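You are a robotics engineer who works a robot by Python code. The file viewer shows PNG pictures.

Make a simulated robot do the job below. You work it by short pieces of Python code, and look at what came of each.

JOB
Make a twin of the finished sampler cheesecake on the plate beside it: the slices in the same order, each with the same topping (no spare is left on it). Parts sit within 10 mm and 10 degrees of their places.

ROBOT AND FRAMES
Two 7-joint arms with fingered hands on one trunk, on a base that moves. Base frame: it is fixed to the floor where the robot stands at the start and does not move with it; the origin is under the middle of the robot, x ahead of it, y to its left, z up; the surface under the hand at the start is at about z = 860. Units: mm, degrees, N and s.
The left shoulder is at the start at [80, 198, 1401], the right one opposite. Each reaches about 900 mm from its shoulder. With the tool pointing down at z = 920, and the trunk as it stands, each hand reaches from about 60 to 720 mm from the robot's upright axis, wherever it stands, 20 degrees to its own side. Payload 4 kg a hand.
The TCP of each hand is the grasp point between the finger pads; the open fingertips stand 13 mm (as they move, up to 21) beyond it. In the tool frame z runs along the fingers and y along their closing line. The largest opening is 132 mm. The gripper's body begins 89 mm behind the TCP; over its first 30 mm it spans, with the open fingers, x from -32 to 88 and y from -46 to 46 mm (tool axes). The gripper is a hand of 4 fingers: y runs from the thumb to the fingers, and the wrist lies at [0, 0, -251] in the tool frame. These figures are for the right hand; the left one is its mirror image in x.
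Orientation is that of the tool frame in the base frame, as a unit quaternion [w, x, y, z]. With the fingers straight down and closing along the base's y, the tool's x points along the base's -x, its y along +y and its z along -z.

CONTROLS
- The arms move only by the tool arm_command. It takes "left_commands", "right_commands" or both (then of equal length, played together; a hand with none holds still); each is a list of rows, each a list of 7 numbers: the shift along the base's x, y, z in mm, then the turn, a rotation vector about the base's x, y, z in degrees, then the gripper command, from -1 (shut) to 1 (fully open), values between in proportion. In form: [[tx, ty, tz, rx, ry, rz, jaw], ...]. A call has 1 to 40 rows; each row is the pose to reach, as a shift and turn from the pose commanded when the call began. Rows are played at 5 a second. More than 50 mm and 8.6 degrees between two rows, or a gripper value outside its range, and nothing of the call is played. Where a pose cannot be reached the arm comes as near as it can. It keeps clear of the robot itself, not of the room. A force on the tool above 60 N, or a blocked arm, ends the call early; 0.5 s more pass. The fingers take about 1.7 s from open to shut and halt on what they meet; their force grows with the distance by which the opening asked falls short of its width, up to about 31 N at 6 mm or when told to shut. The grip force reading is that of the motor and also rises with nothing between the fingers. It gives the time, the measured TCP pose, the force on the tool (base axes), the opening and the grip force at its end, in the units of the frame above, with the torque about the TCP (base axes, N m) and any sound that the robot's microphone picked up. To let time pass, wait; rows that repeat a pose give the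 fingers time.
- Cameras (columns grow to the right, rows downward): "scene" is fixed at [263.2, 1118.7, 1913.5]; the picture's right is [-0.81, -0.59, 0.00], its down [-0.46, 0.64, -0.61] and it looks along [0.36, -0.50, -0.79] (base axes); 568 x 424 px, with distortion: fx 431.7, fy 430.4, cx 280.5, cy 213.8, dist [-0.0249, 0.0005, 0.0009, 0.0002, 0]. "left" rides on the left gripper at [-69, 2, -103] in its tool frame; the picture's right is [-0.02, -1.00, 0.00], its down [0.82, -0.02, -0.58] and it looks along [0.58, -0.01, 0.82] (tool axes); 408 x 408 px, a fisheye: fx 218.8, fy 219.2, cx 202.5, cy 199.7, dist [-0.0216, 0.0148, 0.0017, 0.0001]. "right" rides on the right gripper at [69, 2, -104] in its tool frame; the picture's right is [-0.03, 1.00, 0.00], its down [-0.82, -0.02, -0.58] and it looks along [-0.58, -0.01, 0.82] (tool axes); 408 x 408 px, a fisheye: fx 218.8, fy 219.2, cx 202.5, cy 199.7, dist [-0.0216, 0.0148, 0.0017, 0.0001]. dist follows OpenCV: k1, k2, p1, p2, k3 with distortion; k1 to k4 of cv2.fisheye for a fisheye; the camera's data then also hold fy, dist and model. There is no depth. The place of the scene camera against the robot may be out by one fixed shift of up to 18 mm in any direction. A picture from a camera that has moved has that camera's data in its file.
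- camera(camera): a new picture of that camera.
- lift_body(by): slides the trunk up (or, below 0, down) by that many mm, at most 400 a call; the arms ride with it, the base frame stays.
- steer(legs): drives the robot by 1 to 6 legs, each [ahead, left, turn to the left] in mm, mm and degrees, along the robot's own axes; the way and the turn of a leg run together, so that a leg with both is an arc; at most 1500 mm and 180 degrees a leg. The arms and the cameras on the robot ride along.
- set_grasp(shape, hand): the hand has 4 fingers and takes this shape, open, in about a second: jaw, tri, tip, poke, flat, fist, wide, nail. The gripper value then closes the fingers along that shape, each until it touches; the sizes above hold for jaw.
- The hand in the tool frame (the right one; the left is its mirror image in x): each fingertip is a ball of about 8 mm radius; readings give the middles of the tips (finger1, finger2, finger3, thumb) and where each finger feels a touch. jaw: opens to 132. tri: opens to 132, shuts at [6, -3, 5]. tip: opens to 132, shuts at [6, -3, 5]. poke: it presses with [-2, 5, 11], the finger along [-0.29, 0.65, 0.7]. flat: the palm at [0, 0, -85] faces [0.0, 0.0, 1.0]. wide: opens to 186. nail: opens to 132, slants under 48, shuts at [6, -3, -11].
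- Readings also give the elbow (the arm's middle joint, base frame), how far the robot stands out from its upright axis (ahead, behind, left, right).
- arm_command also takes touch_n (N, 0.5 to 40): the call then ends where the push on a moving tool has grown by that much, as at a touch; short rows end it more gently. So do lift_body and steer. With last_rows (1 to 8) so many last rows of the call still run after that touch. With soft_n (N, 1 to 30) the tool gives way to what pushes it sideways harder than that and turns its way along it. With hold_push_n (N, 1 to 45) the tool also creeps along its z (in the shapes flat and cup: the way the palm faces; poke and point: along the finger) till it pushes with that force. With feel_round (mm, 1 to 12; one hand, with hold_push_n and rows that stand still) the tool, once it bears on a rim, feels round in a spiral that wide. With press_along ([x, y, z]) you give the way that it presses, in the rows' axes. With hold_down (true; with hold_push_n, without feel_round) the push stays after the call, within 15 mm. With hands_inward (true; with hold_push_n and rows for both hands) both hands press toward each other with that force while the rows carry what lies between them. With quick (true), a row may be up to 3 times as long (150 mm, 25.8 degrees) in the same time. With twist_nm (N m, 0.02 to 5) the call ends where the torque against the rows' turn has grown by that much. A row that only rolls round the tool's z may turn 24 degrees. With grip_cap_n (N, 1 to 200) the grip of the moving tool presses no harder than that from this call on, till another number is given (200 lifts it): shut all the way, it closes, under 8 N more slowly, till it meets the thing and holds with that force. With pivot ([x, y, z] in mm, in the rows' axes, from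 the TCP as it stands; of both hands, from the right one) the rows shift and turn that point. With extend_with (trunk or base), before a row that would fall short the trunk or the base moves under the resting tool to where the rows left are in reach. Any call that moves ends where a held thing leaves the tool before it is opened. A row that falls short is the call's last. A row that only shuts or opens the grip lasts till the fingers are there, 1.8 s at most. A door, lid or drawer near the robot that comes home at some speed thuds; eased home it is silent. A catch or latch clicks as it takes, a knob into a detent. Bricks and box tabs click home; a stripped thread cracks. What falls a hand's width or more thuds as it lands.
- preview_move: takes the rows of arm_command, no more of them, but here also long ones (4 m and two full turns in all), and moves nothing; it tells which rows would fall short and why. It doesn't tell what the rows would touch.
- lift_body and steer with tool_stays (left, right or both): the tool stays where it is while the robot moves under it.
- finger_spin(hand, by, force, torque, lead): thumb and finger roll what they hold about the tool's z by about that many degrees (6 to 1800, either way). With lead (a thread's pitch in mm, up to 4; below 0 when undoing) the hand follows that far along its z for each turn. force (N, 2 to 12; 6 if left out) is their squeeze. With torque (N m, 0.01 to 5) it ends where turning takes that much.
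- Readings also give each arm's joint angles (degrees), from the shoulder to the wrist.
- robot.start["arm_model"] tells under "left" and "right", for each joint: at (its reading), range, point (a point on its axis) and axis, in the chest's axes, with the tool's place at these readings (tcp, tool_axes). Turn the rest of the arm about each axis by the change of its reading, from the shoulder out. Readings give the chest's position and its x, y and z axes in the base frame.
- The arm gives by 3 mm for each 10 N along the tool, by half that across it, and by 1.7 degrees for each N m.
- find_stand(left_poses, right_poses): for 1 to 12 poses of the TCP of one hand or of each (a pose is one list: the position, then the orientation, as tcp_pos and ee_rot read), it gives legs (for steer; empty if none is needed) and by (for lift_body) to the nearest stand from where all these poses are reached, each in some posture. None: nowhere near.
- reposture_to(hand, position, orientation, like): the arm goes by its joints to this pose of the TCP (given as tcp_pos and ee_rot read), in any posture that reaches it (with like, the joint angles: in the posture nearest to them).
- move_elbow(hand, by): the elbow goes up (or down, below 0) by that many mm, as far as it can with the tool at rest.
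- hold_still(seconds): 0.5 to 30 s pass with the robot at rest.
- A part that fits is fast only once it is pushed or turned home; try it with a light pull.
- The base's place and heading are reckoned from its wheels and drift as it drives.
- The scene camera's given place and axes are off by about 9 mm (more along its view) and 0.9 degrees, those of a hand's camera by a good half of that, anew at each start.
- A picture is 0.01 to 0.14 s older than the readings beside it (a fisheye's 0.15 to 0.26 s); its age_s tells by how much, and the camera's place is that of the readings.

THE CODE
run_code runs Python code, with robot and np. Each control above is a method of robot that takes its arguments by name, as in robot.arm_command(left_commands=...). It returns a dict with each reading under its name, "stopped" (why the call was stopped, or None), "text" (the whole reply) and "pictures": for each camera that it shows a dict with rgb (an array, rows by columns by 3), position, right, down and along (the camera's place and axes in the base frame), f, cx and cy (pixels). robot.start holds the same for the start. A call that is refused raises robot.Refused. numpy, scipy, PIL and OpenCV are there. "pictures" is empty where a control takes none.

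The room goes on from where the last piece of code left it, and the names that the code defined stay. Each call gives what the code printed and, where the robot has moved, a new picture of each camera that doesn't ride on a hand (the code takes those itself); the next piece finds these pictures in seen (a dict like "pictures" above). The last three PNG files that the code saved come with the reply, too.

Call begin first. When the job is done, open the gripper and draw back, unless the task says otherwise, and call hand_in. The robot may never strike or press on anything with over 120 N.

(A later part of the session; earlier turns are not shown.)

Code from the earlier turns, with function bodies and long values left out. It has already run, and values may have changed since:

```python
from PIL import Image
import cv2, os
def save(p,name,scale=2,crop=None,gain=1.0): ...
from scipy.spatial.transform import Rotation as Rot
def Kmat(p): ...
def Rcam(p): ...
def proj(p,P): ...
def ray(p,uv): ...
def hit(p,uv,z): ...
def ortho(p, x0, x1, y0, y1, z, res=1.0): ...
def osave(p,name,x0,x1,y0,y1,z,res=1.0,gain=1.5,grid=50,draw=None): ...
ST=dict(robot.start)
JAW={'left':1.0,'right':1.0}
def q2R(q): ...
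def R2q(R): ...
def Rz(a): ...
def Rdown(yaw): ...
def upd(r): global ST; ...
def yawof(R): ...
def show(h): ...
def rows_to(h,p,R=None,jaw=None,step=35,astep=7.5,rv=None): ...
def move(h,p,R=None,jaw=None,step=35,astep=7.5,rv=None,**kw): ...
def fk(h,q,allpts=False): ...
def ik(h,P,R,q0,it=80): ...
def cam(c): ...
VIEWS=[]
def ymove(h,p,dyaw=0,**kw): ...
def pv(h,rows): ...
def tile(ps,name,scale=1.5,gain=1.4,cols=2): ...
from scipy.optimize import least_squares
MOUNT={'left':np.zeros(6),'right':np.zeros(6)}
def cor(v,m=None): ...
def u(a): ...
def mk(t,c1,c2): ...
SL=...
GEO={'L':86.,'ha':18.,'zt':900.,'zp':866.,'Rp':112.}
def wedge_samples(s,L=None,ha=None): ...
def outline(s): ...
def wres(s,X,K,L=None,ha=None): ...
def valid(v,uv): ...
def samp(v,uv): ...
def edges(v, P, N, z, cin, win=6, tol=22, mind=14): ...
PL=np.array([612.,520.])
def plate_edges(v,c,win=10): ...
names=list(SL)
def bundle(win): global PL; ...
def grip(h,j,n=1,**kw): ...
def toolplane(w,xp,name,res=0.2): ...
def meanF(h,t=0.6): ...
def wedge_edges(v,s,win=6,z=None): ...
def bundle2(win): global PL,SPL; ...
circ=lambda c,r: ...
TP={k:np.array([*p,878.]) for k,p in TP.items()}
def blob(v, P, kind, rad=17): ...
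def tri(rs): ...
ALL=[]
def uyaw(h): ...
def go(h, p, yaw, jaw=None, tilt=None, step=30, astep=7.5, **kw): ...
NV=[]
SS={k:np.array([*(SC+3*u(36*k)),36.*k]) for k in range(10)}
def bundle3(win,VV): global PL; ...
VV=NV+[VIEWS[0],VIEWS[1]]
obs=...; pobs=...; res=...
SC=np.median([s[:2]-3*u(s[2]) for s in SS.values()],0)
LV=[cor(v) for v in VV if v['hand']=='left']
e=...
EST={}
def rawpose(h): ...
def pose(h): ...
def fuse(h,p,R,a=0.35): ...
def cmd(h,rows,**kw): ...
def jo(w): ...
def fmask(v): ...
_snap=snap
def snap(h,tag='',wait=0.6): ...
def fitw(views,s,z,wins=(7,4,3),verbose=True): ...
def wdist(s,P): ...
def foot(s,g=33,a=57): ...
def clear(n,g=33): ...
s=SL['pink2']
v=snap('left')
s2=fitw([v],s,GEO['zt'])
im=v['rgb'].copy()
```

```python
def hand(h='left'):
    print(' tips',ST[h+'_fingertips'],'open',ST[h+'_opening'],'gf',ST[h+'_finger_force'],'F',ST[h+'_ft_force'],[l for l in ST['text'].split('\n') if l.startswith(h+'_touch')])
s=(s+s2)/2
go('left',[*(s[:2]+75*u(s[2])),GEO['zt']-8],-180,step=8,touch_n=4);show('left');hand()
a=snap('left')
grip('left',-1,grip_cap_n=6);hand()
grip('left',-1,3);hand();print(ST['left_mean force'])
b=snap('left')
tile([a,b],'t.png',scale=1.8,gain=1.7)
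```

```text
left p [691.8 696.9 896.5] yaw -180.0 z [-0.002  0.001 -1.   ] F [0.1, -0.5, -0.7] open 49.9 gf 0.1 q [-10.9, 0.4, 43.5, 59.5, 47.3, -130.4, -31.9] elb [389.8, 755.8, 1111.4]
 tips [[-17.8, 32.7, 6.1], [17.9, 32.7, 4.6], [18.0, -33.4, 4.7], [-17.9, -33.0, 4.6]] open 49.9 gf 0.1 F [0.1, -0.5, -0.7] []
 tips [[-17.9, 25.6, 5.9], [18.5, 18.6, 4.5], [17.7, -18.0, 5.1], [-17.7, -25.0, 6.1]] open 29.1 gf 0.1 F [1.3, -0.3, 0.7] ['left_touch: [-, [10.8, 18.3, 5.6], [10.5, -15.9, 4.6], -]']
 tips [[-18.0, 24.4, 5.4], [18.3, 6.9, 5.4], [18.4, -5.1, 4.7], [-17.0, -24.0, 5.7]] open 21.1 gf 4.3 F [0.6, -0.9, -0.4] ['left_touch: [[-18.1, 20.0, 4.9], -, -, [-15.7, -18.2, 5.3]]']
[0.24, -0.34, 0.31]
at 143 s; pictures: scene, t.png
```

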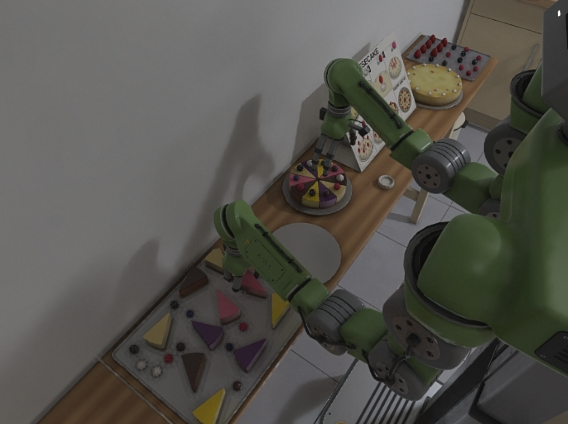

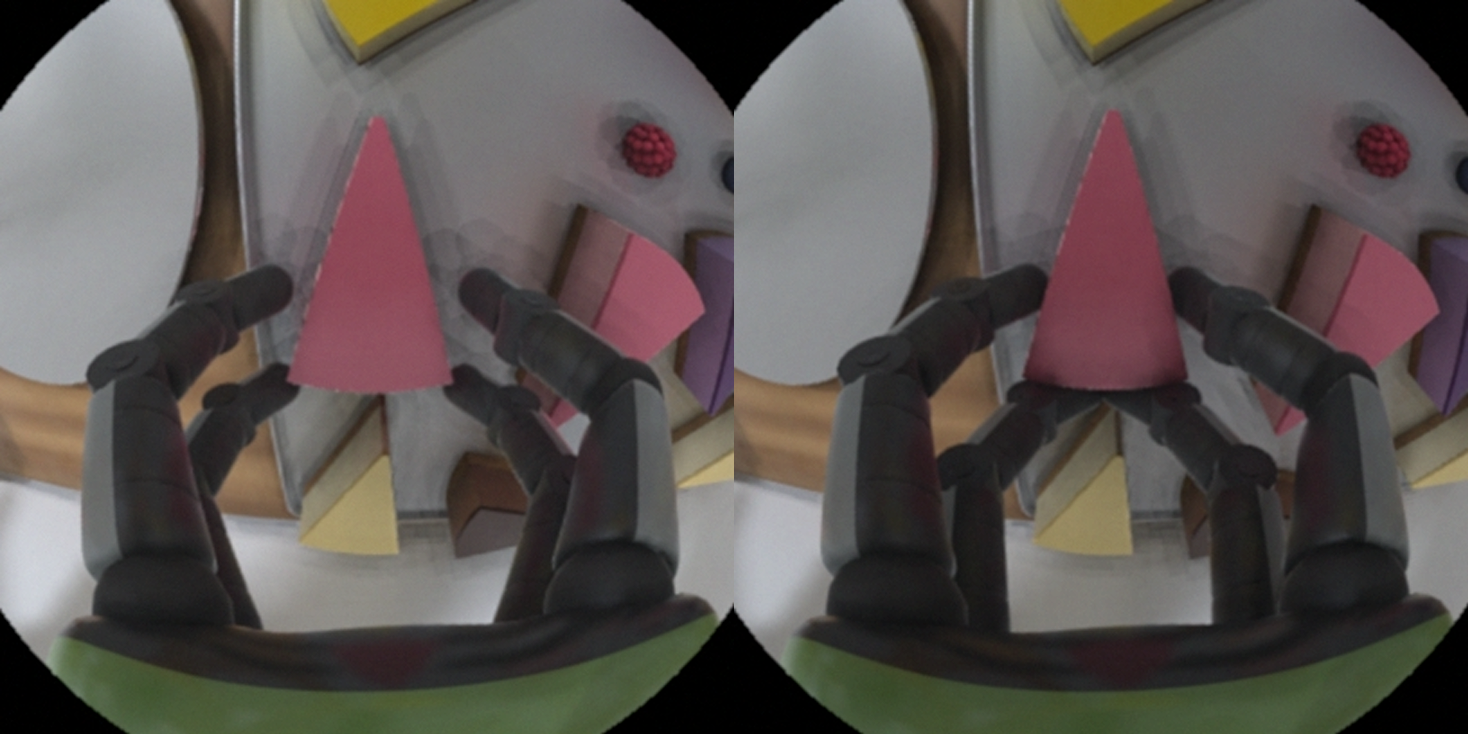

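```python
def inhand(v,z0,s0=None,verbose=True):
    # wedge pose in the tool frame, with height and pitch
    w=cor(v);p,R=v['tcp'],v['Rt'];y=yawof(R)
    if s0 is None: s0=np.array([*(p[:2]+76*u(y)),y+180])
    s=fitw([v],s0,z0,verbose=verbose)
    d=s[:2]-p[:2]
    return np.array([d@u(y),d@u(y+90),(s[2]-y)%360-180])
print(inhand(b,GEO['zt']))
p,R=pose('left');zg=p[2]
go('left',p+[0,0,20],-180,step=5);hand()
c=snap('left');print(ST['left_mean force'],inhand(c,GEO['zt']+pose('left')[0][2]-zg))
go('left',p+[0,0,65],-180,step=10);hand()
d=snap('left');print(meanF('left',2),inhand(d,GEO['zt']+pose('left')[0][2]-zg))
e=snap('right')
tile([c,d],'t.png',scale=1.8,gain=1.7);save(e,'r.png',5,(290,60,408,220),1.7)
```

```text
fit [616.6 697.7  -0.8] n [4, 4, 0] med 0.05
[74.67061725 -0.69689933 -0.84233005]
 tips [[-18.0, 24.4, 5.4], [18.3, 6.9, 5.4], [18.4, -5.1, 4.7], [-18.7, -23.7, 4.9]] open 20.9 gf 6.3 F [0.0, 0.5, -0.8] ['left_touch: [[-17.3, 19.3, 4.7], -, -, [-17.3, -18.2, 5.3]]']
fit [6.156e+02 6.975e+02 4.000e-01] n [4, 4, 0] med 0.08
[0.23, -0.04, -0.43] [75.38713781 -0.49305988  0.40966667]
 tips [[-18.0, 24.4, 5.4], [18.3, 6.9, 5.4], [18.4, -5.1, 4.7], [-18.7, -23.7, 4.9]] open 20.9 gf 6.2 F [0.0, -0.4, -1.5] ['left_touch: [[-17.6, 18.8, 5.8], -, -, [-17.1, -17.8, 4.4]]']
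fit [617.4 697.5 359.7] n [4, 4, 0] med 0.03
[-0.06  0.09 -0.86] [74.15825564 -0.45329286 -0.18575029]
at 149 s; pictures: scene, t.png, r.png
```

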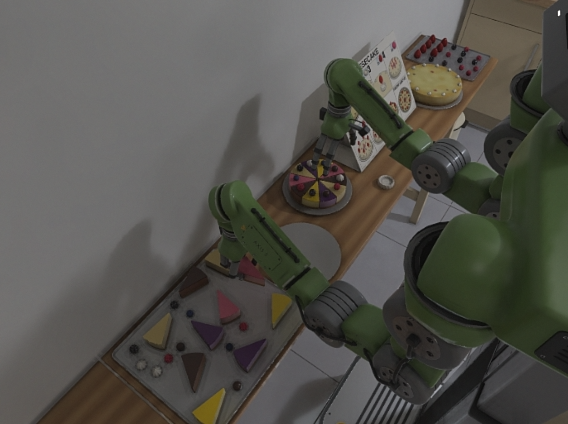

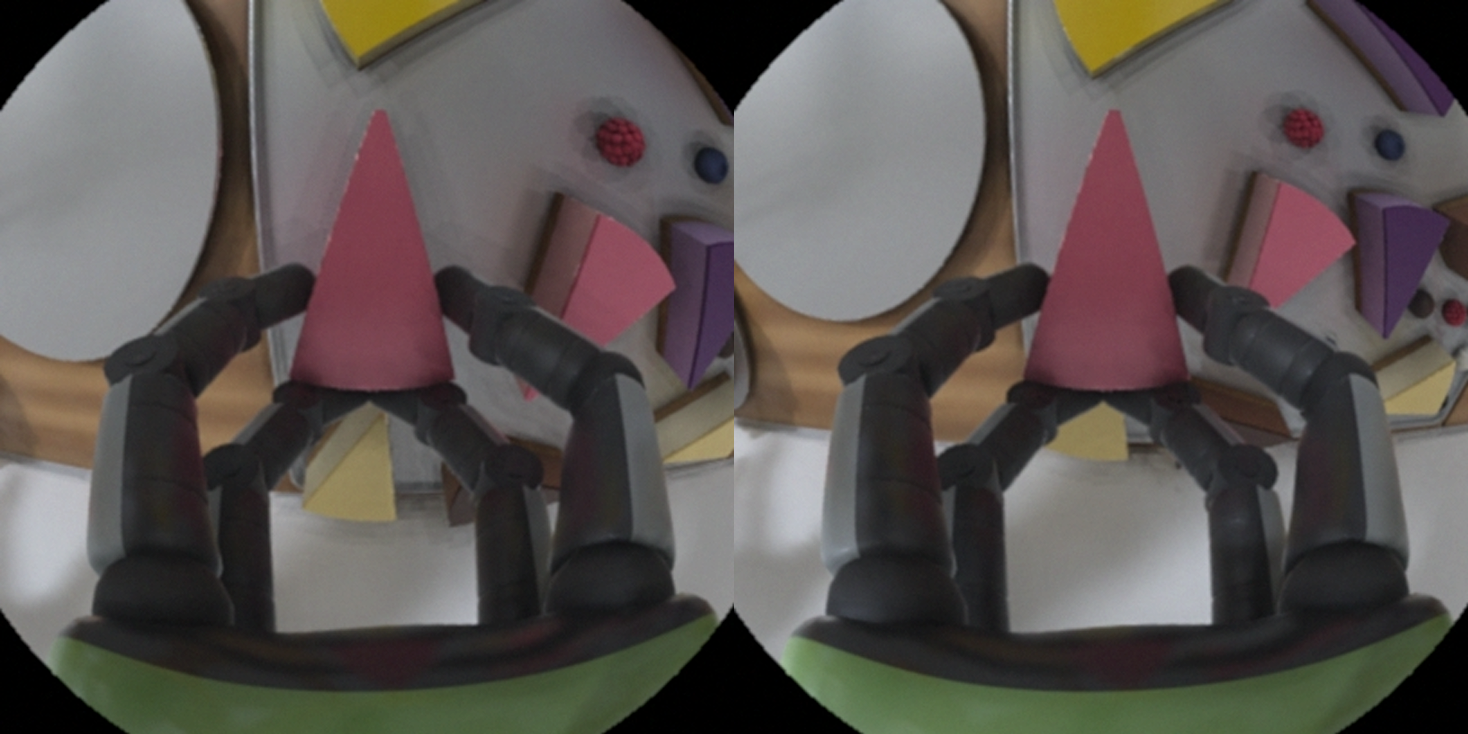

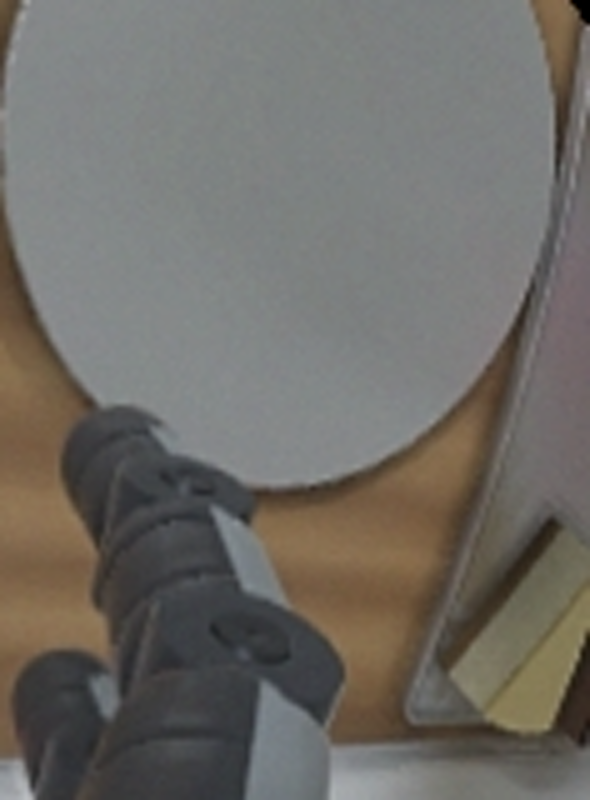

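```python
def wedge_samples(s,L=None,ha=None):
    L=L or GEO['L'];ha=ha or GEO['ha']
    P=[];N=[];K=[]
    for sg in (1,-1):
        for r in np.linspace(14,L-7,18):
            P.append(s[:2]+r*u(s[2]+sg*ha));N.append(u(s[2]+sg*(ha+90)));K.append(sg)
    for a in np.linspace(-13,13,10):
        P.append(s[:2]+L*u(s[2]+a));N.append(u(s[2]+a));K.append(0)
    return np.array(P),np.array(N),np.array(K)
ih=np.mean([inhand(b,GEO['zt']),inhand(c,GEO['zt']+c['tcp'][2]-zg),inhand(d,GEO['zt']+d['tcp'][2]-zg)],0);print(ih)
def tcp_for(apex,th,ih,yawnear):
    y=th-180-ih[2];y+=360*np.round((yawnear-y)/360)
    return apex-ih[0]*u(y)-ih[1]*u(y+90),y
xy,y=tcp_for(PL+4.2*u(36),36,ih,-144)
go('left',[*xy,960],y,step=20,astep=6);go('left',[*xy,zg+8+6],y,step=10);show('left')
a=snap('left');fitw([a],[*(PL+4.2*u(36)),36],GEO['zt']+a['tcp'][2]-zg);print('want',PL+4.2*u(36))
go('left',[*xy,zg+8-3],y,step=1,touch_n=2.5);show('left');print(meanF('left'));hand()
```

```text
fit [616.5 697.6  -0.7] n [8, 8, 0] med 0.10
fit [6.159e+02 6.977e+02 2.000e-01] n [8, 8, 0] med 0.05
fit [617.5 697.5 359.8] n [8, 8, 0] med 0.03
[74.65556577 -0.55123463 -0.20763474]
left p [684.3 577.2 910. ] yaw -143.8 z [-0.001  0.    -1.   ] F [0.2, -0.4, -1.1] open 20.9 gf 6.4 q [-25.3, 4.2, 51.7, 43.9, 43.2, -124.0, 14.5] elb [405.5, 709.2, 1142.7]
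fit [624.2 532.6  36. ] n [8, 8, 0] med 0.04
want [623.40734886 533.21202702]
STOPPED: stopped in row 9 (left hand): the force on the tool changed by as much as was asked; the commanded pose now lies on the row's line, as far along as the tool got
left p [683.6 576.5 905.6] yaw -143.9 z [-0.003  0.001 -1.   ] F [0.6, 0.3, 0.1] open 21.3 gf 6.2 q [-25.3, 4.1, 51.1, 44.0, 42.6, -123.1, 13.9] elb [404.1, 709.2, 1145.2]
[-0.16  0.08 -0.66]
 tips [[-18.3, 24.6, 4.7], [18.3, 6.9, 5.4], [18.4, -5.1, 4.7], [-18.7, -23.7, 4.9]] open 21.3 gf 6.1 F [0.2, -0.5, -1.2] ['left_touch: [[-17.2, 19.4, 5.0], -, -, [-17.3, -17.6, 4.6]]']
at 156 s; pictures: scene
```

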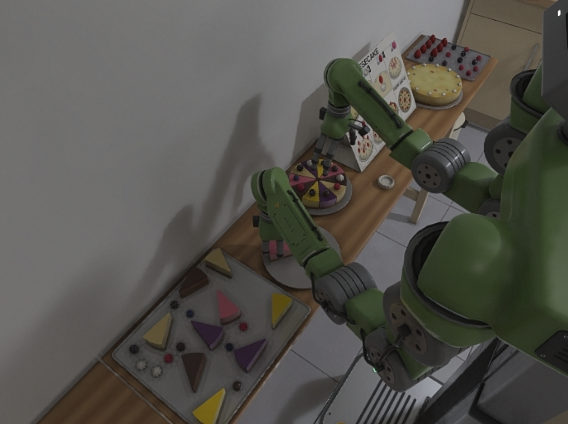

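```python
cmd('left',[[0,0,-0.7,0,0,0,-1]]);print(meanF('left'))
grip('left',jo(48),2);hand()
p,R=pose('left');go('left',p+[0,0,25],y,step=6);go('left',p+[0,0,65],y,step=20)
a=snap('left');CK={}
CK[1]=fitw([a],[*(PL+4.2*u(36)),36],GEO['zs']);del SL['pink2']
def plateview(v,name='o1.png',z=None,extra=[]):
    osave(cor(v),name,480,760,390,670,z or GEO['zs'],0.35,1.6,draw=[outline(np.array([*(PL+3.5*u(36*k)),36*k])) for k in range(10)]+extra)
plateview(a)
for n in SL: print(n,clear(n))
```

```text
[-0.24  0.31  1.1 ]
 tips [[-18.3, 31.8, 5.0], [17.2, 32.2, 4.9], [18.8, -31.7, 4.7], [-19.5, -33.4, 5.1]] open 48.1 gf 0.1 F [-0.2, 0.1, 0.3] []
fit [624.6 533.6  35.9] n [18, 17, 10] med 0.25
cream1 [('rasp1', -13.4), ('choc1', -4.6), ('black1', -2.3)]
brown1 [('cream2', 18.8), ('pink1', 21.9), ('blue1', 49.5)]
cream2 [('brown1', 0.7), ('pink1', 58.7), ('black2', 95.7)]
pink1 [('purple1', -8.5), ('rasp2', 6.3), ('blue2', 31.4)]
purple1 [('pink1', -5.2), ('brown2', 4.2), ('rasp2', 8.9)]
brown2 [('purple1', -3.6), ('rasp1', -3.5), ('choc1', 2.1)]
purple2 [('blue2', -3.7), ('choc2', 5.6), ('purple1', 22.6)]
yellow1 [('brown2', 8.6), ('choc2', 59.5), ('mer2', 98.3)]
yellow2 [('pink1', 53.4), ('rasp2', 55.5), ('purple2', 87.7)]
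at 162 s; pictures: scene, o1.png
```

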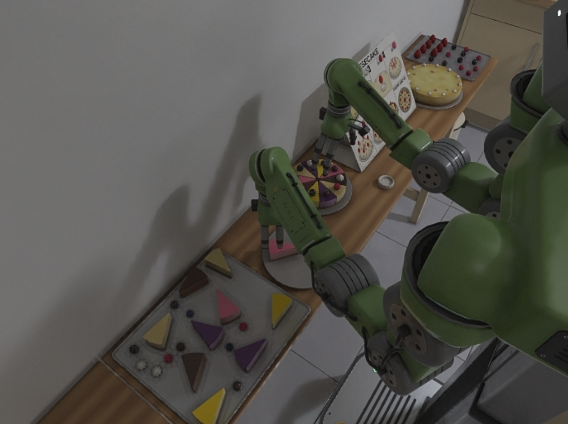

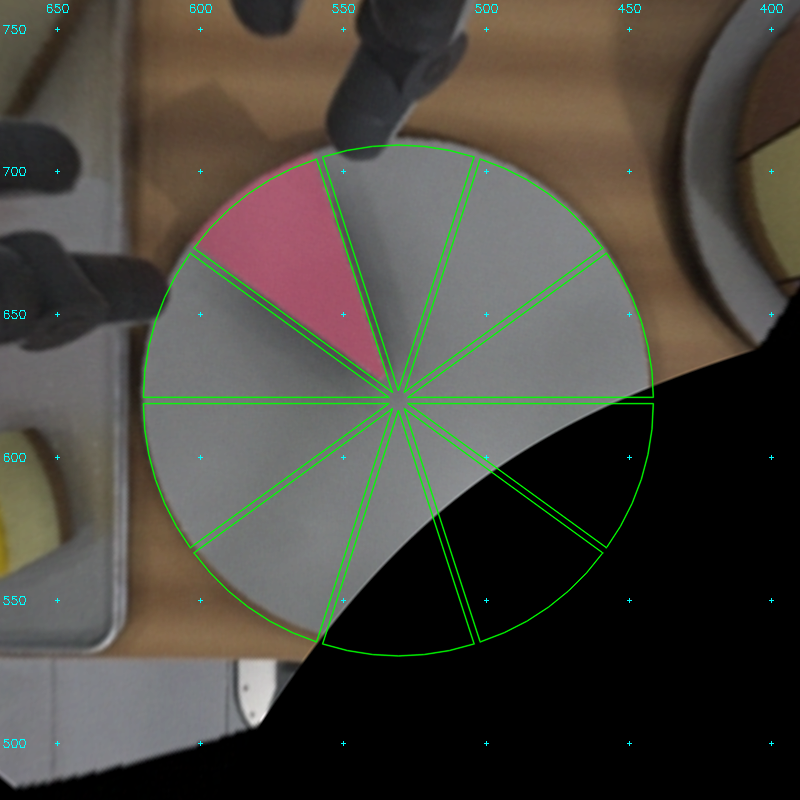

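```python
def chk():
    if ST['stopped']: raise RuntimeError(ST['stopped'])
def touches(h='left'):
    l=[l for l in ST['text'].split('\n') if l.startswith(h+'_touch')]; return l[0] if l else None
def near(y,y0): return y+360*np.round((y0-y)/360)
HELD={}
def pick(n,ynear,opt=1,op=50,a=57.5,depth=8,tilt=None,zc=962):
    s=SL[n];y=near(s[2]+(180 if opt==1 else 0),ynear)
    T=np.eye(3) if tilt is None else tilt
    def tp(s,y,z):
        # TCP such that the holding pair's tips lie a mm from the apex and depth+5 under the top
        R=Rdown(y)@T;A=np.r_[s[:2]+a*u(s[2]),z-5]
        return A-R@np.array([-18 if opt==1 else 18,0,5])
    p,_=pose('left')
    if p[2]<zc-6: go('left',[p[0],p[1],zc],uyaw('left'));chk()
    go('left',tp(s,y,zc),y,jaw=jo(op),tilt=tilt,step=30);chk()
    v=snap('left');s2=fitw([v],s,GEO['zt'])
    assert np.linalg.norm(s2[:2]-s[:2])<4 and abs(s2[2]-s[2])<3,(s,s2)
    s=(s+s2)/2;SL[n]=s;y=near(s[2]+(180 if opt==1 else 0),ynear)
    go('left',tp(s,y,GEO['zt']+18),y,tilt=tilt,step=15);chk()
    go('left',tp(s,y,GEO['zt']-depth),y,tilt=tilt,step=5,touch_n=4);chk()
    assert touches() is None,touches()
    grip('left',-1,grip_cap_n=6);grip('left',-1,4)
    for i in range(4):
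        if ST['left_finger_force']>5:break
        grip('left',-1,2)
    hand()
    p,R=pose('left');b=snap('left')
    s3=fitw([b],s,GEO['zt'])
    go('left',p+[0,0,15],y,tilt=tilt,step=5);chk();go('left',[p[0],p[1],p[2]+zc-GEO['zt']+depth],y,tilt=tilt,step=12);chk()
    c=snap('left');s4=fitw([c],s3,GEO['zt']+c['tcp'][2]-p[2]);hand()
    def rel(s,v):
        yy=yawof(v['Rt']);d=s[:2]-v['tcp'][:2];return np.array([d@u(yy),d@u(yy+90),(s[2]-yy+90)%360-90])
    r1,r2=rel(s3,b),rel(s4,c);print('in hand',r1.round(1),r2.round(1))
    HELD.update(n=n,rel=(r1+r2)/2,dz=p[2]-GEO['zt'],tilt=tilt,opt=opt,op=op)
    assert np.abs(r1-r2).max()<4
    return b,c
def place(apex,th,ynear,ztop=None,zc=968,op=None,rise=True):
    ztop=ztop or 912.3;rel=HELD['rel'];tilt=HELD['tilt']
    y=near(th-rel[2],ynear);xy=apex-rel[0]*u(y)-rel[1]*u(y+90);z=ztop+HELD['dz']
    p,_=pose('left');zt=zc+8+HELD['dz']
    if p[2]<zt-2: go('left',[p[0],p[1],zt],uyaw('left'),tilt=tilt);chk()
    go('left',[*xy,zt],y,step=22,astep=6.5,tilt=tilt);chk()
    v=snap('left');s=fitw([v],[*apex,th],v['tcp'][2]-HELD['dz'])
    assert np.linalg.norm(s[:2]-apex)<4 and abs(s[2]-th)<3
    xy=xy+0.5*(apex-s[:2])
    go('left',[*xy,z+6],y,step=5,tilt=tilt,touch_n=3.5);chk()
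    go('left',[*xy,z-4],y,step=1,touch_n=2.5,tilt=tilt)
    print('down at',pose('left')[0][2]-z)
    assert abs(pose('left')[0][2]-z)<4.5
    for i in range(3):
        F=meanF('left')
        if F[2]>-0.2:break
        cmd('left',[[0,0,-0.7,0,0,0,-1]])
    print(F)
    grip('left',jo(op or 48),3);hand()
    p,R=pose('left');go('left',p+[0,0,24],y,step=6,tilt=tilt);chk()
    if rise: go('left',p+[0,0,62],y,step=20,tilt=tilt);chk()
    v=snap('left');s=fitw([v],[*apex,th],ztop-0.5)
    print('err',(s-[*apex,th]).round(1))
    return v,s
b,c=pick('yellow2',-250);show('left')
tile([b,c],'t.png',scale=1.5,gain=1.7)
```

```text
fit [552.6 760.3 -71.1] n [11, 14, 0] med 0.11
 tips [[-17.8, 26.1, 5.0], [18.0, 7.0, 5.0], [18.1, -5.5, 4.9], [-19.4, -24.0, 4.4]] open 21.1 gf 5.8 F [-0.2, 0.8, 0.0] ['left_touch: [[-16.6, 19.8, 4.7], -, -, [-17.3, -17.9, 4.7]]']
fit [552.4 758.4 -72.4] n [6, 8, 0] med 0.03
fit [552.6 760.2 -72.3] n [5, 8, 0] med 0.05
 tips [[-17.8, 26.1, 5.0], [18.0, 7.0, 5.0], [18.1, -5.5, 4.9], [-19.4, -24.0, 4.4]] open 20.6 gf 5.7 F [0.5, 0.6, -1.5] ['left_touch: [[-17.5, 20.8, 5.5], -, -, [-17.1, -17.8, 4.3]]']
in hand [ 74.1   0.9 179. ] [ 75.7  -0.2 179. ]
left p [576.8 688.5 961.1] yaw 108.8 z [-0.002  0.001 -1.   ] F [0.5, 0.6, -1.5] open 20.6 gf 5.7 q [-16.0, -30.2, 67.0, 76.3, 61.1, -149.1, -84.1] elb [291.1, 771.0, 1125.5]
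at 177 s; pictures: scene, t.png
```

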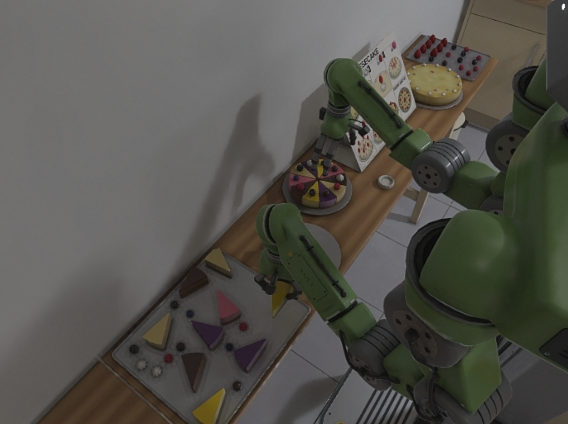

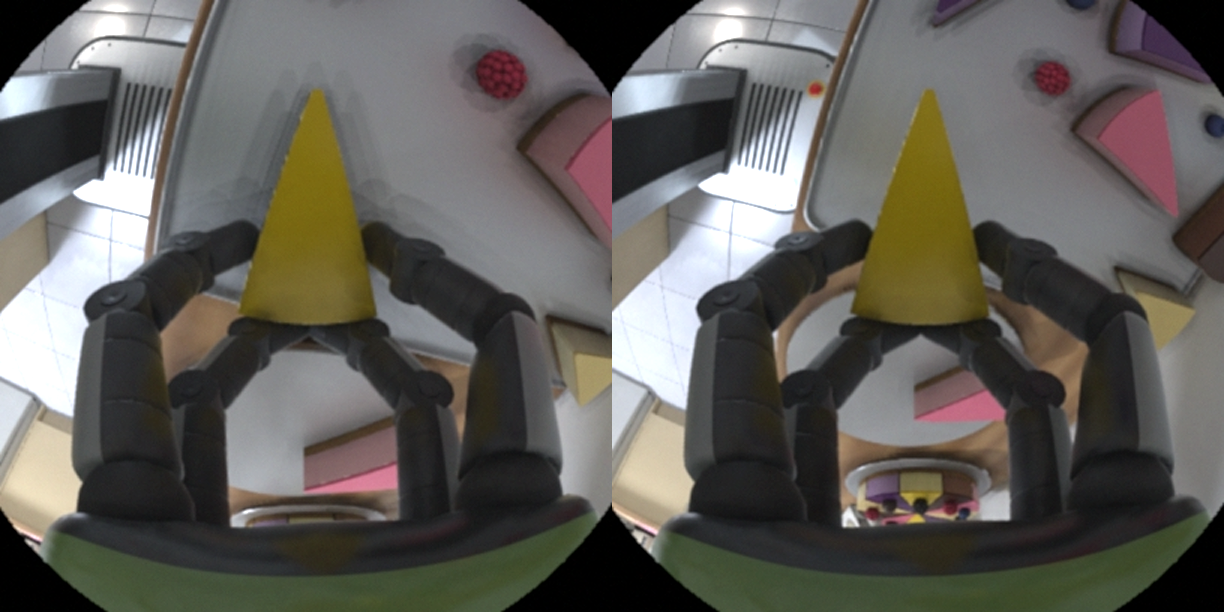

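```python
NOM={}
for h in('left','right'):
    vs=[v for v in VIEWS+ALL if v['hand']==h]
    NOM[h]=(np.mean([(v['position']-v['tcp'])@v['Rt'] for v in vs],0),Rot.from_matrix([v['Rt'].T@Rcam(v).T for v in vs]).mean().as_matrix())
    print(h,len(vs),NOM[h][0],np.std([(v['position']-v['tcp'])@v['Rt'] for v in vs],0))
def renom(v):
    t,Rc=NOM[v['hand']];v['position']=v['tcp']+v['Rt']@t;v['right'],v['down'],v['along']=(v['Rt']@Rc).T;return v
def snap(h,tag='',wait=0.6):
    v=_snap(h,tag,wait);t,Rc=NOM[h]
    Rm=Rcam(v).T@Rc.T;pm=v['position']-Rm@t;p,R=pose(h);a=0.3
    if np.linalg.norm(pm-p)>5: print('camera pose far from estimate',pm-p);a=0.8
    EST[h]=(p+a*(pm-p),Rot.from_rotvec(a*Rot.from_matrix(Rm@R.T).as_rotvec()).as_matrix()@R)
    v['tcp'],v['Rt']=pose(h);renom(v);v['mask']=fmask(v);return v
def relw(s,v):
    yy=yawof(v['Rt']);d=s[:2]-v['tcp'][:2];return np.array([d@u(yy),d@u(yy+90),(s[2]-yy+90)%360-90])
rr=[relw(fitw([renom(v)],SL['yellow2'],v['tcp'][2]-HELD['dz']),v) for v in(b,c)];print(rr);HELD['rel']=np.mean(rr,0)
v,CK[3]=place(PL+4*u(108),108,-72);del SL['yellow2'];plateview(v)
```

```text
left 32 [ -69.44744456    1.24249919 -103.28102892] [0.81898902 1.01293118 0.81166924]
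right 13 [  69.40028859    1.42285984 -103.07750234] [0.88290096 0.61456223 0.62187189]
fit [552.7 759.5 -72.5] n [7, 8, 0] med 0.02
fit [553.  759.2 -72.6] n [5, 9, 0] med 0.05
[array([ 74.97566443,   0.21550117, 178.9881755 ]), array([ 74.68609287,  -0.25342491, 178.59341705])]
fit [619.6 535.2 108.5] n [6, 7, 0] med 0.03
STOPPED: stopped in row 10 (left hand): the force on the tool changed by as much as was asked; the commanded pose now lies on the row's line, as far along as the tool got
down at -1.1061604516837633
[-0.08  0.24  0.05]
 tips [[-17.5, 32.9, 4.5], [17.1, 32.1, 5.0], [18.9, -32.3, 4.9], [-19.0, -32.8, 4.8]] open 49.0 gf 0.1 F [0.5, -0.6, 0.7] []
fit [618.2 532.5 108.5] n [9, 17, 0] med 0.06
err [-0.6 -2.1  0.5]
at 194 s; pictures: scene, o1.png
```

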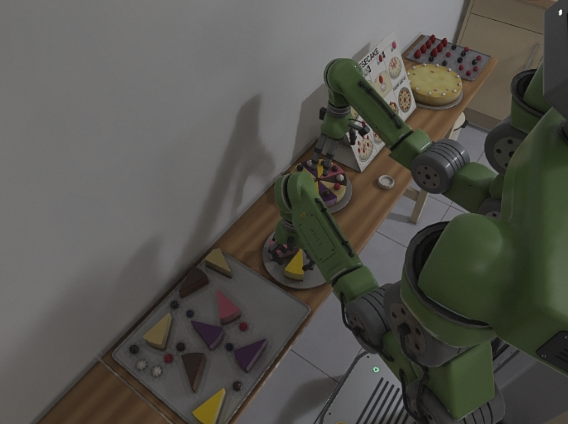

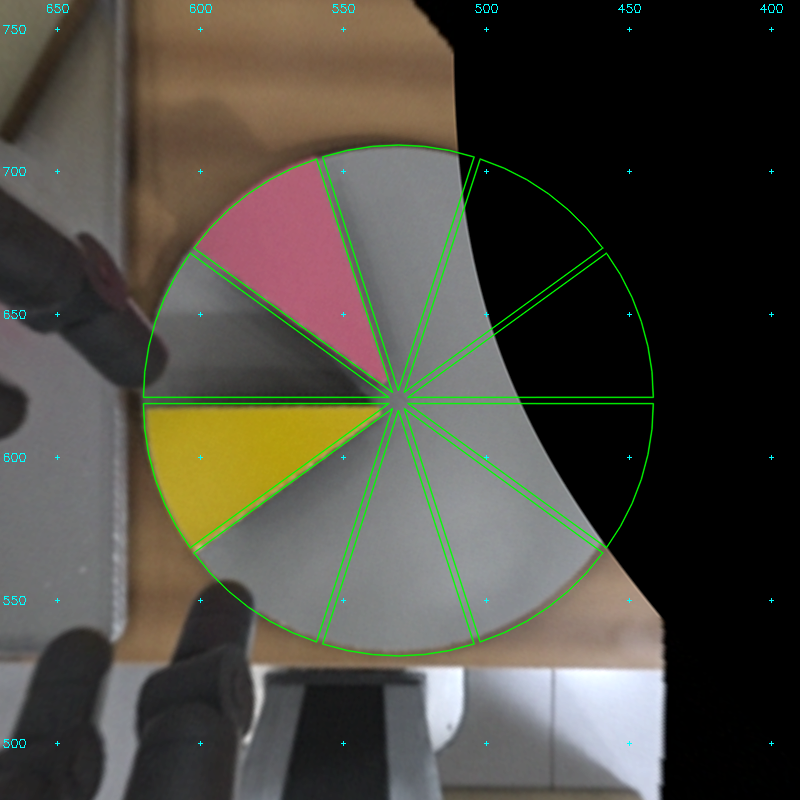

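```python
TRAD={'black':11.5,'mer':13,'rasp':11.5,'choc':11,'blue':9.5}
def spheres(g):
    out=[]
    for x in(-18,18):
        for s in(1,-1):
            ch=np.array([[x,s*g,5,8.3],[x,s*(0.8*g+16.5),-13,9],[x,s*(0.42*g+37),-44,10],[x,s*34,-85,12]])
            for a,b in zip(ch[:-1],ch[1:]):
                out+=[a+(b-a)*f for f in np.linspace(0,1,6)]
    return np.array(out)
def clear3(P,R,g,slices,tops,zt):
    S=spheres(g);C=S[:,:3]@R.T+P;o={}
    for m,s in slices.items():
        d=np.maximum(wdist(s,C[:,:2]),0);o[m]=(np.hypot(d,np.maximum(C[:,2]-zt,0))-S[:,3]).min()
    for m,t in tops.items():
        o[m]=(np.linalg.norm(C-t,axis=1)-S[:,3]).min()-TRAD[m[:-1]]
    o['wall']=849-(C[:,0]+S[:,3]).max()
    return [(k,round(float(v),1)) for k,v in sorted(o.items(),key=lambda x:x[1])[:4]]
for k in TP: TP[k][2]=876
def cl(n,op=50,a=57.5,depth=8):
    s=SL[n];return clear3(np.r_[s[:2]+(a+18)*u(s[2]),GEO['zt']-depth],Rdown(s[2]+180),op/2+8,SL,TP,GEO['zt'])
for n in SL: print(n,cl(n),cl(n,45,57.5,5))
```

```text
cream1 [('rasp1', 3.0), ('cream1', 5.2), ('black1', 6.4), ('choc1', 11.1)] [('cream1', 3.0), ('rasp1', 6.8), ('black1', 9.3), ('choc1', 14.8)]
brown1 [('wall', -11.6), ('brown1', 5.2), ('cream2', 19.2), ('pink1', 22.1)] [('wall', -10.5), ('brown1', 3.0), ('cream2', 17.7), ('pink1', 24.5)]
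cream2 [('brown1', 2.1), ('cream2', 5.2), ('wall', 10.0), ('pink1', 59.4)] [('cream2', 3.0), ('brown1', 5.3), ('wall', 10.2), ('pink1', 60.2)]
pink1 [('purple1', -6.8), ('pink1', 5.2), ('rasp2', 11.1), ('blue2', 36.3)] [('purple1', -4.3), ('pink1', 3.0), ('rasp2', 11.6), ('blue2', 37.3)]
purple1 [('pink1', -3.8), ('purple1', 5.2), ('brown2', 5.6), ('rasp2', 20.3)] [('pink1', -1.2), ('purple1', 3.0), ('brown2', 7.4), ('blue2', 21.3)]
brown2 [('purple1', -4.3), ('brown2', 5.2), ('choc1', 8.0), ('rasp1', 11.5)] [('purple1', -3.0), ('brown2', 3.0), ('choc1', 9.9), ('rasp1', 15.2)]
purple2 [('purple2', 5.2), ('blue2', 10.3), ('choc2', 11.0), ('purple1', 22.9)] [('purple2', 3.0), ('choc2', 12.9), ('blue2', 13.5), ('purple1', 25.6)]
yellow1 [('yellow1', 5.2), ('brown2', 9.7), ('choc2', 63.1), ('mer2', 102.0)] [('yellow1', 3.0), ('brown2', 12.2), ('choc2', 63.2), ('mer2', 104.7)]
at 194 s; pictures: none, as the robot has not moved
```

```python
for a in (18,22,26,30,34):
    op=2*((a+36)*np.tan(np.radians(18))+5.5); print(a,round(op,1),cl('pink1',op,a))
print(cl('brown1',48,22))
```

```text
18 46.1 [('pink1', 4.6), ('purple1', 21.8), ('cream2', 34.7), ('blue1', 36.1)]
22 48.7 [('pink1', 4.6), ('purple1', 18.2), ('blue1', 35.4), ('cream2', 38.3)]
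26 51.3 [('pink1', 4.6), ('purple1', 14.6), ('blue1', 34.9), ('rasp2', 38.2)]
30 53.9 [('pink1', 4.6), ('purple1', 11.0), ('blue1', 34.8), ('rasp2', 34.9)]
34 56.5 [('pink1', 4.6), ('purple1', 7.5), ('rasp2', 31.8), ('blue1', 35.0)]
[('wall', -12.8), ('brown1', 4.2), ('pink1', 22.6), ('blue1', 25.5)]
at 194 s; pictures: none, as the robot has not moved
```

```python
b,c=pick('pink1',-25,op=54,a=28);show('left')
tile([b,c],'t.png',scale=1.5,gain=1.7)
```

```text
fit [729.4 762.4 153.8] n [13, 15, 3] med 0.32
 tips [[-18.0, 16.4, 5.4], [18.1, 26.9, 4.9], [17.3, -25.6, 5.5], [-19.3, -14.5, 5.7]] open 22.6 gf 6.5 F [-0.4, -0.7, -0.4] ['left_touch: [[-17.3, 10.1, 5.4], [19.8, 22.3, 4.6], [20.9, -21.2, 4.5], [-16.9, -8.8, 4.9]]']
fit [730.3 761.8 154.5] n [0, 3, 6] med 0.12
STOPPED: stopped in row 4 (left hand): the held thing left the tool; the commanded pose is now the measured one
Traceback (most recent call last):
  File "code28", line 2, in <module>
    b,c=pick('pink1',-25,op=54,a=28);show('left')
        ~~~~^^^^^^^^^^^^^^^^^^^^^^^^
  File "code24", line 31, in pick
    go('left',p+[0,0,15],y,tilt=tilt,step=5);chk();go('left',[p[0],p[1],p[2]+zc-GEO['zt']+depth],y,tilt=tilt,step=12);chk()
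                                                                                                                      ~~~^^
  File "code24", line 3, in chk
    if ST['stopped']: raise RuntimeError(ST['stopped'])
                      ^^^^^^^^^^^^^^^^^^^^^^^^^^^^^^^^^
RuntimeError: stopped in row 4 (left hand): the held thing left the tool; the commanded pose is now the measured one
at 207 s; pictures: scene
```

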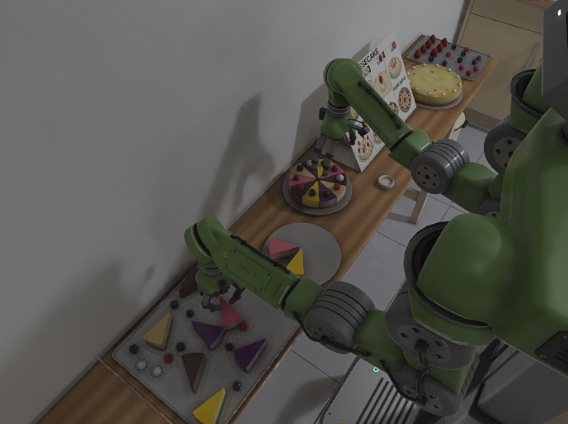

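```python
print(ST['text']);b=ALL[-1];c=snap('left');hand()
tile([b,c],'t.png',scale=1.8,gain=1.7);save(seen['scene'],'s.png',6,(170,270,300,390),1.6)
```

```text
t: 206.8
left_tcp_pos: [688.2, 782.7, 930.1]
left_ee_rot: [-0.001, 0.224, 0.975, 0.001]
left_ft_force: [-0.2, -0.7, -0.5]
left_torque: [-0.02, -0.01, 0.0]
left_opening: 6.3
left_finger_force: 0.0
left_shape: jaw
left_fingertips: [[-17.8, 7.3, 5.6], [18.1, 18.1, 5.4], [18.3, -16.9, 5.2], [-18.8, -7.9, 5.2]]
left_joint angles: [0.0, -13.9, 84.9, 23.3, 38.4, -115.7, 102.3]
left_elbow: [380.5, 781.9, 1194.7]
right_tcp_pos: [671.0, 300.1, 1048.8]
right_ee_rot: [0.001, 0.0, 1.0, -0.002]
right_ft_force: [-0.8, 0.0, -0.1]
right_torque: [0.01, 0.02, -0.01]
right_opening: 131.7
right_finger_force: 0.2
right_shape: jaw
right_fingertips: [[17.9, 74.2, 4.7], [-18.1, 74.4, 5.3], [-17.9, -74.0, 4.4], [17.6, -73.9, 5.2]]
right_joint angles: [11.5, -13.7, 91.9, 34.8, 60.0, -148.1, -41.1]
right_elbow: [381.9, 362.4, 1218.2]
left joints allow a turn about the tool's z of: [290.0, -70.0]
trunk travel left (down, up): [-788.0, 52.0]
robot x, y, heading: [170.2, 580.7, 0.3]
stands out: [610.0, 275.0, 275.0, 367.0]
chest position: [172.8, 583.0, 1378.8]
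chest axes: [[1.0, 0.0034, -0.0024], [-0.0034, 1.0, 0.0001], [0.0024, -0.0001, 1.0]]
stops so far: 1
stopped in row 4 (left hand): the held thing left the tool; the commanded pose is now the measured one
 tips [[-18.6, 6.8, 5.9], [17.4, 9.7, 5.1], [17.3, -6.6, 4.9], [-19.6, -6.0, 5.8]] open 0.0 gf 0.1 F [0.4, 0.6, 0.3] []
at 207 s; pictures: scene, t.png, s.png
```

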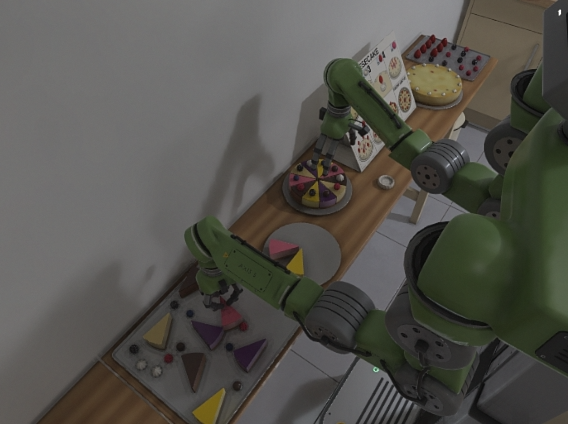

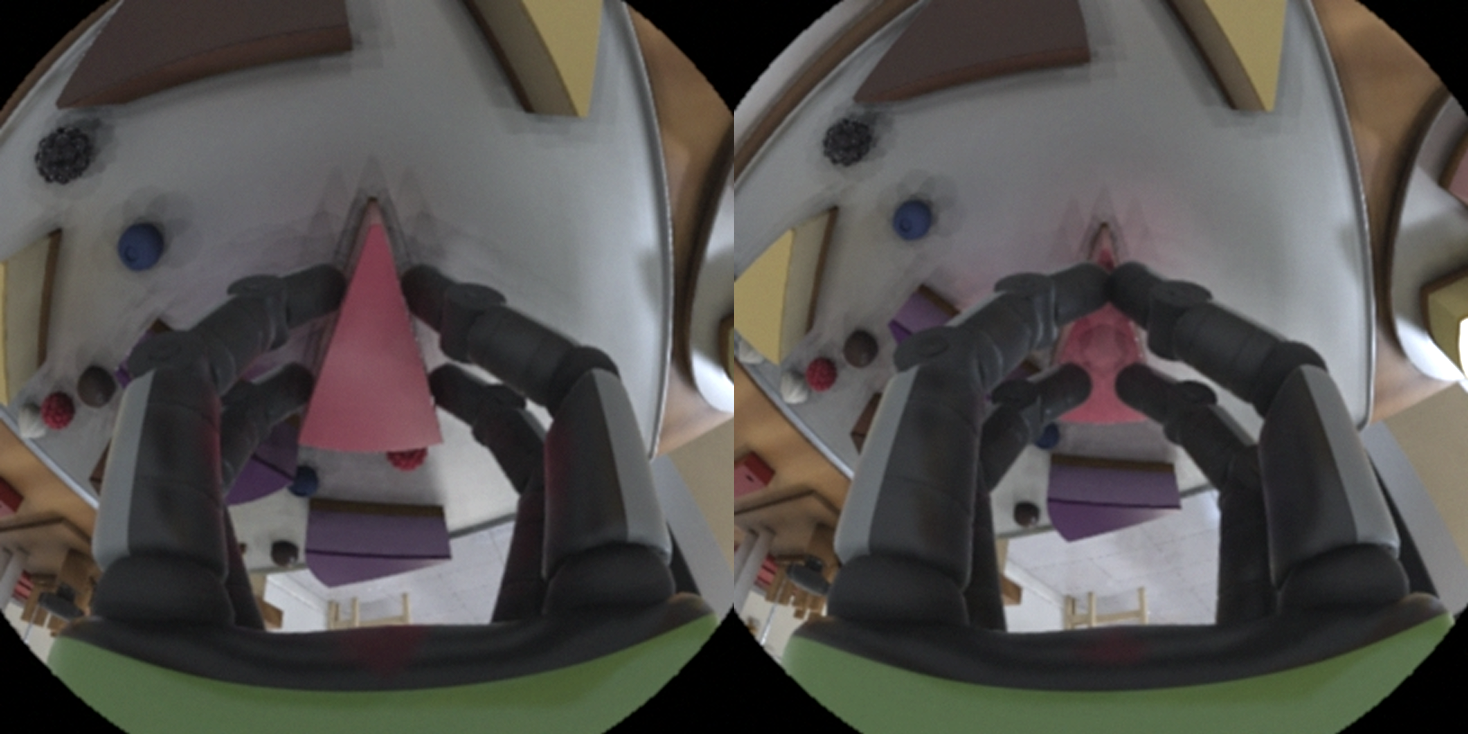

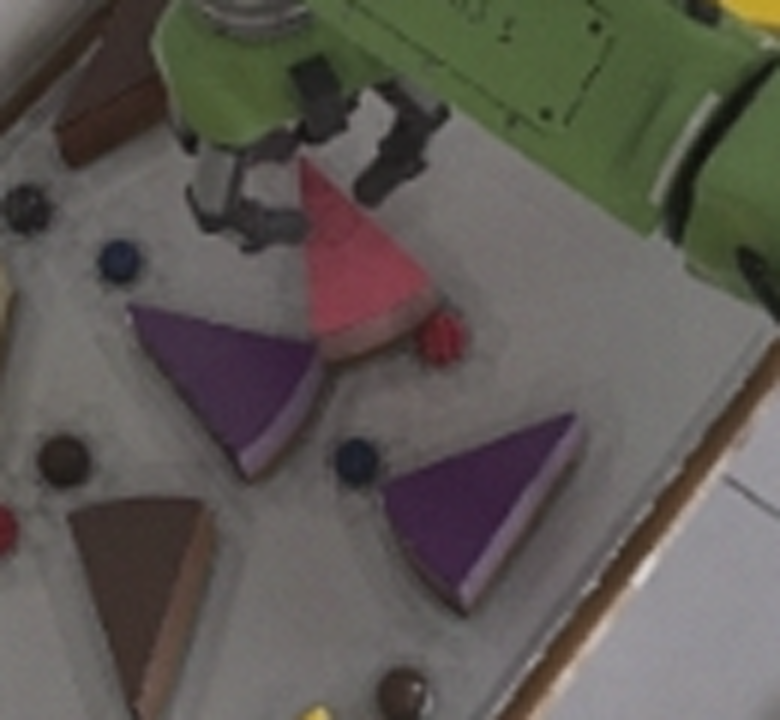

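```python
p,R=pose('left');go('left',p+[0,0,40],uyaw('left'),jaw=-0.9);go('left',[640,790,975],-25,jaw=0.8)
v=snap('left');go('left',[680,790,975],-180);v2=snap('left')
s=SL['pink1'].copy();s[:2]+=9*u(s[2])
SL['pink1']=fitw([v,v2],s,GEO['zt'],wins=(10,7,4,3));SL['purple1']=fitw([v,v2],SL['purple1'],GEO['zt'])
for k in('rasp2','blue2'):
    rs=[r for r in (blob(cor(w),TP[k],k[:-1]) for w in(v,v2)) if r]
    for o,d,_ in rs: print(k,(o+d*(876-o[2])/d[2]).round(1),TP[k])
osave(cor(v2),'o1.png',560,800,700,940,GEO['zt'],0.3,1.6,draw=[outline(s) for s in SL.values()])
tile([v,v2],'t.png',scale=1.8,gain=1.7)
```

```text
fit [712.2 771.6 152.6] n [30, 36, 9] med 0.52
fit [ 727.6  866.6 -175.4] n [26, 19, 20] med 0.32
rasp2 [622.2 797.  876. ] [617.04950756 796.13349014 876.        ]
rasp2 [616.1 795.9 876. ] [617.04950756 796.13349014 876.        ]
at 216 s; pictures: scene, o1.png, t.png
```

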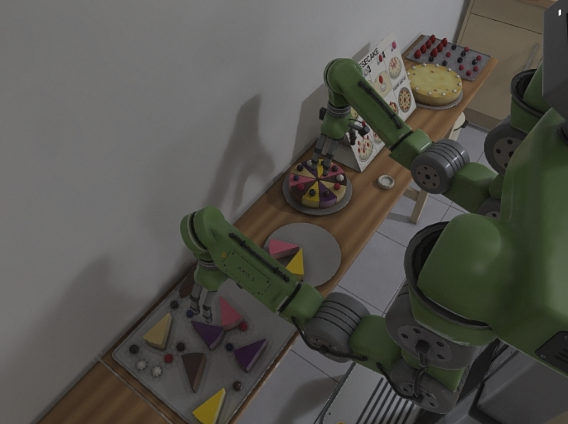

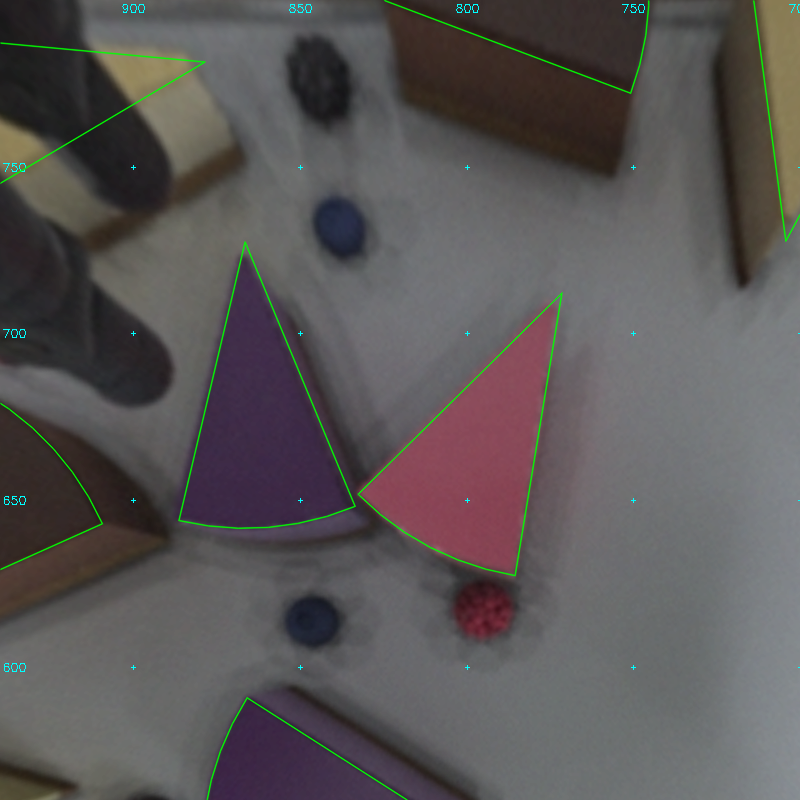

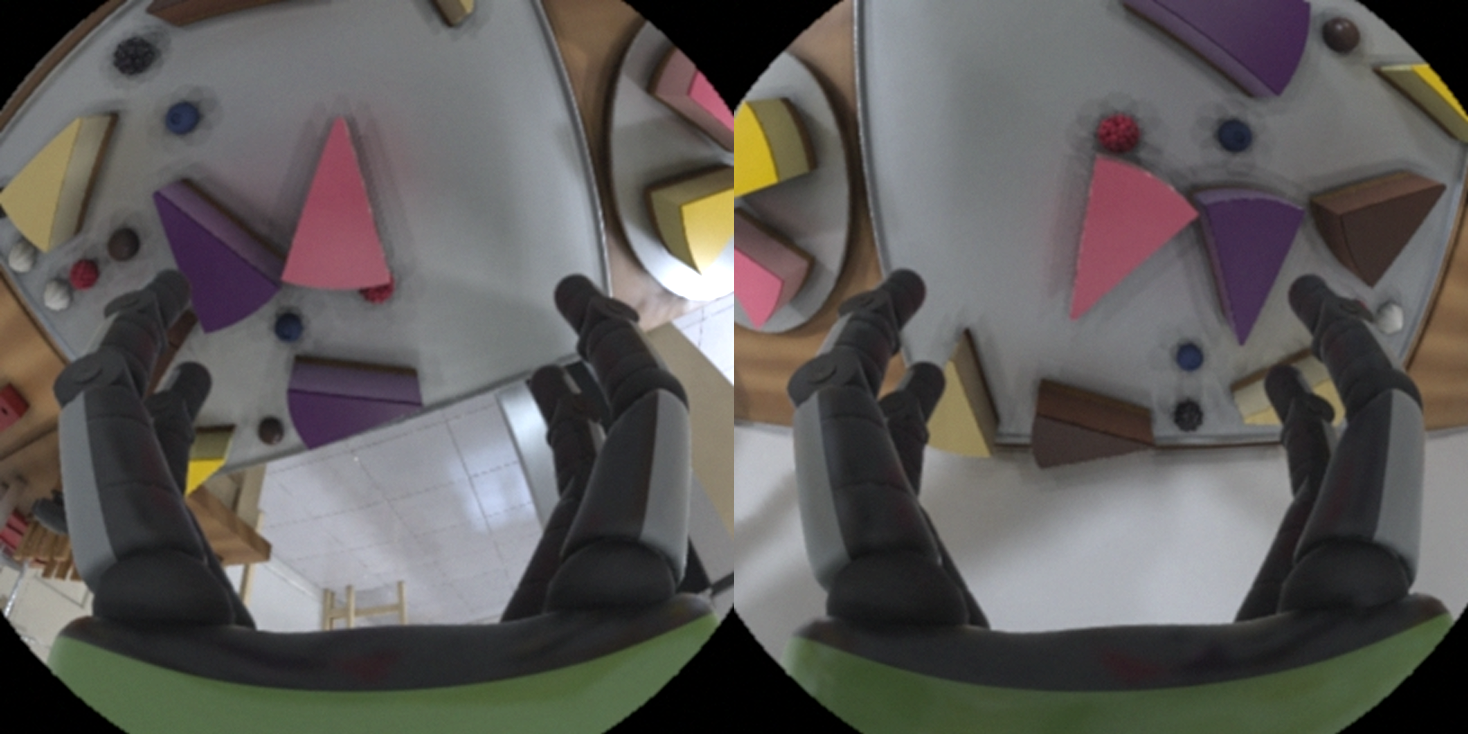

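```python
s=SL['pink1'];y=s[2]-180
for op in(2,8,14):
  for z in(900,902):
    print(op,z,clear3(np.r_[s[:2]+116*u(s[2]),z],Rdown(y),op/2+8,SL,TP,GEO['zt']))
t=s.copy();t[:2]-=32*u(s[2]);SL['pink1']=t;print(cl('pink1'),min(wdist(SL[m],outline(t)).min() for m in SL if m!='pink1'));SL['pink1']=s
```

```text
2 900 [('rasp2', 3.3), ('pink1', 4.3), ('purple1', 4.3), ('purple2', 9.4)]
2 902 [('pink1', 4.3), ('rasp2', 5.0), ('purple1', 5.3), ('purple2', 9.7)]
8 900 [('rasp2', 1.8), ('purple1', 2.7), ('pink1', 4.6), ('blue2', 8.5)]
8 902 [('rasp2', 3.5), ('purple1', 3.7), ('pink1', 4.6), ('purple2', 9.5)]
14 900 [('rasp2', 0.6), ('purple1', 1.1), ('pink1', 5.1), ('blue2', 6.7)]
14 902 [('purple1', 2.3), ('rasp2', 2.4), ('pink1', 5.1), ('blue2', 8.3)]
[('purple1', -0.3), ('pink1', 5.2), ('rasp2', 19.3), ('blue1', 39.6)] 26.730693802437088
at 216 s; pictures: none, as the robot has not moved
```

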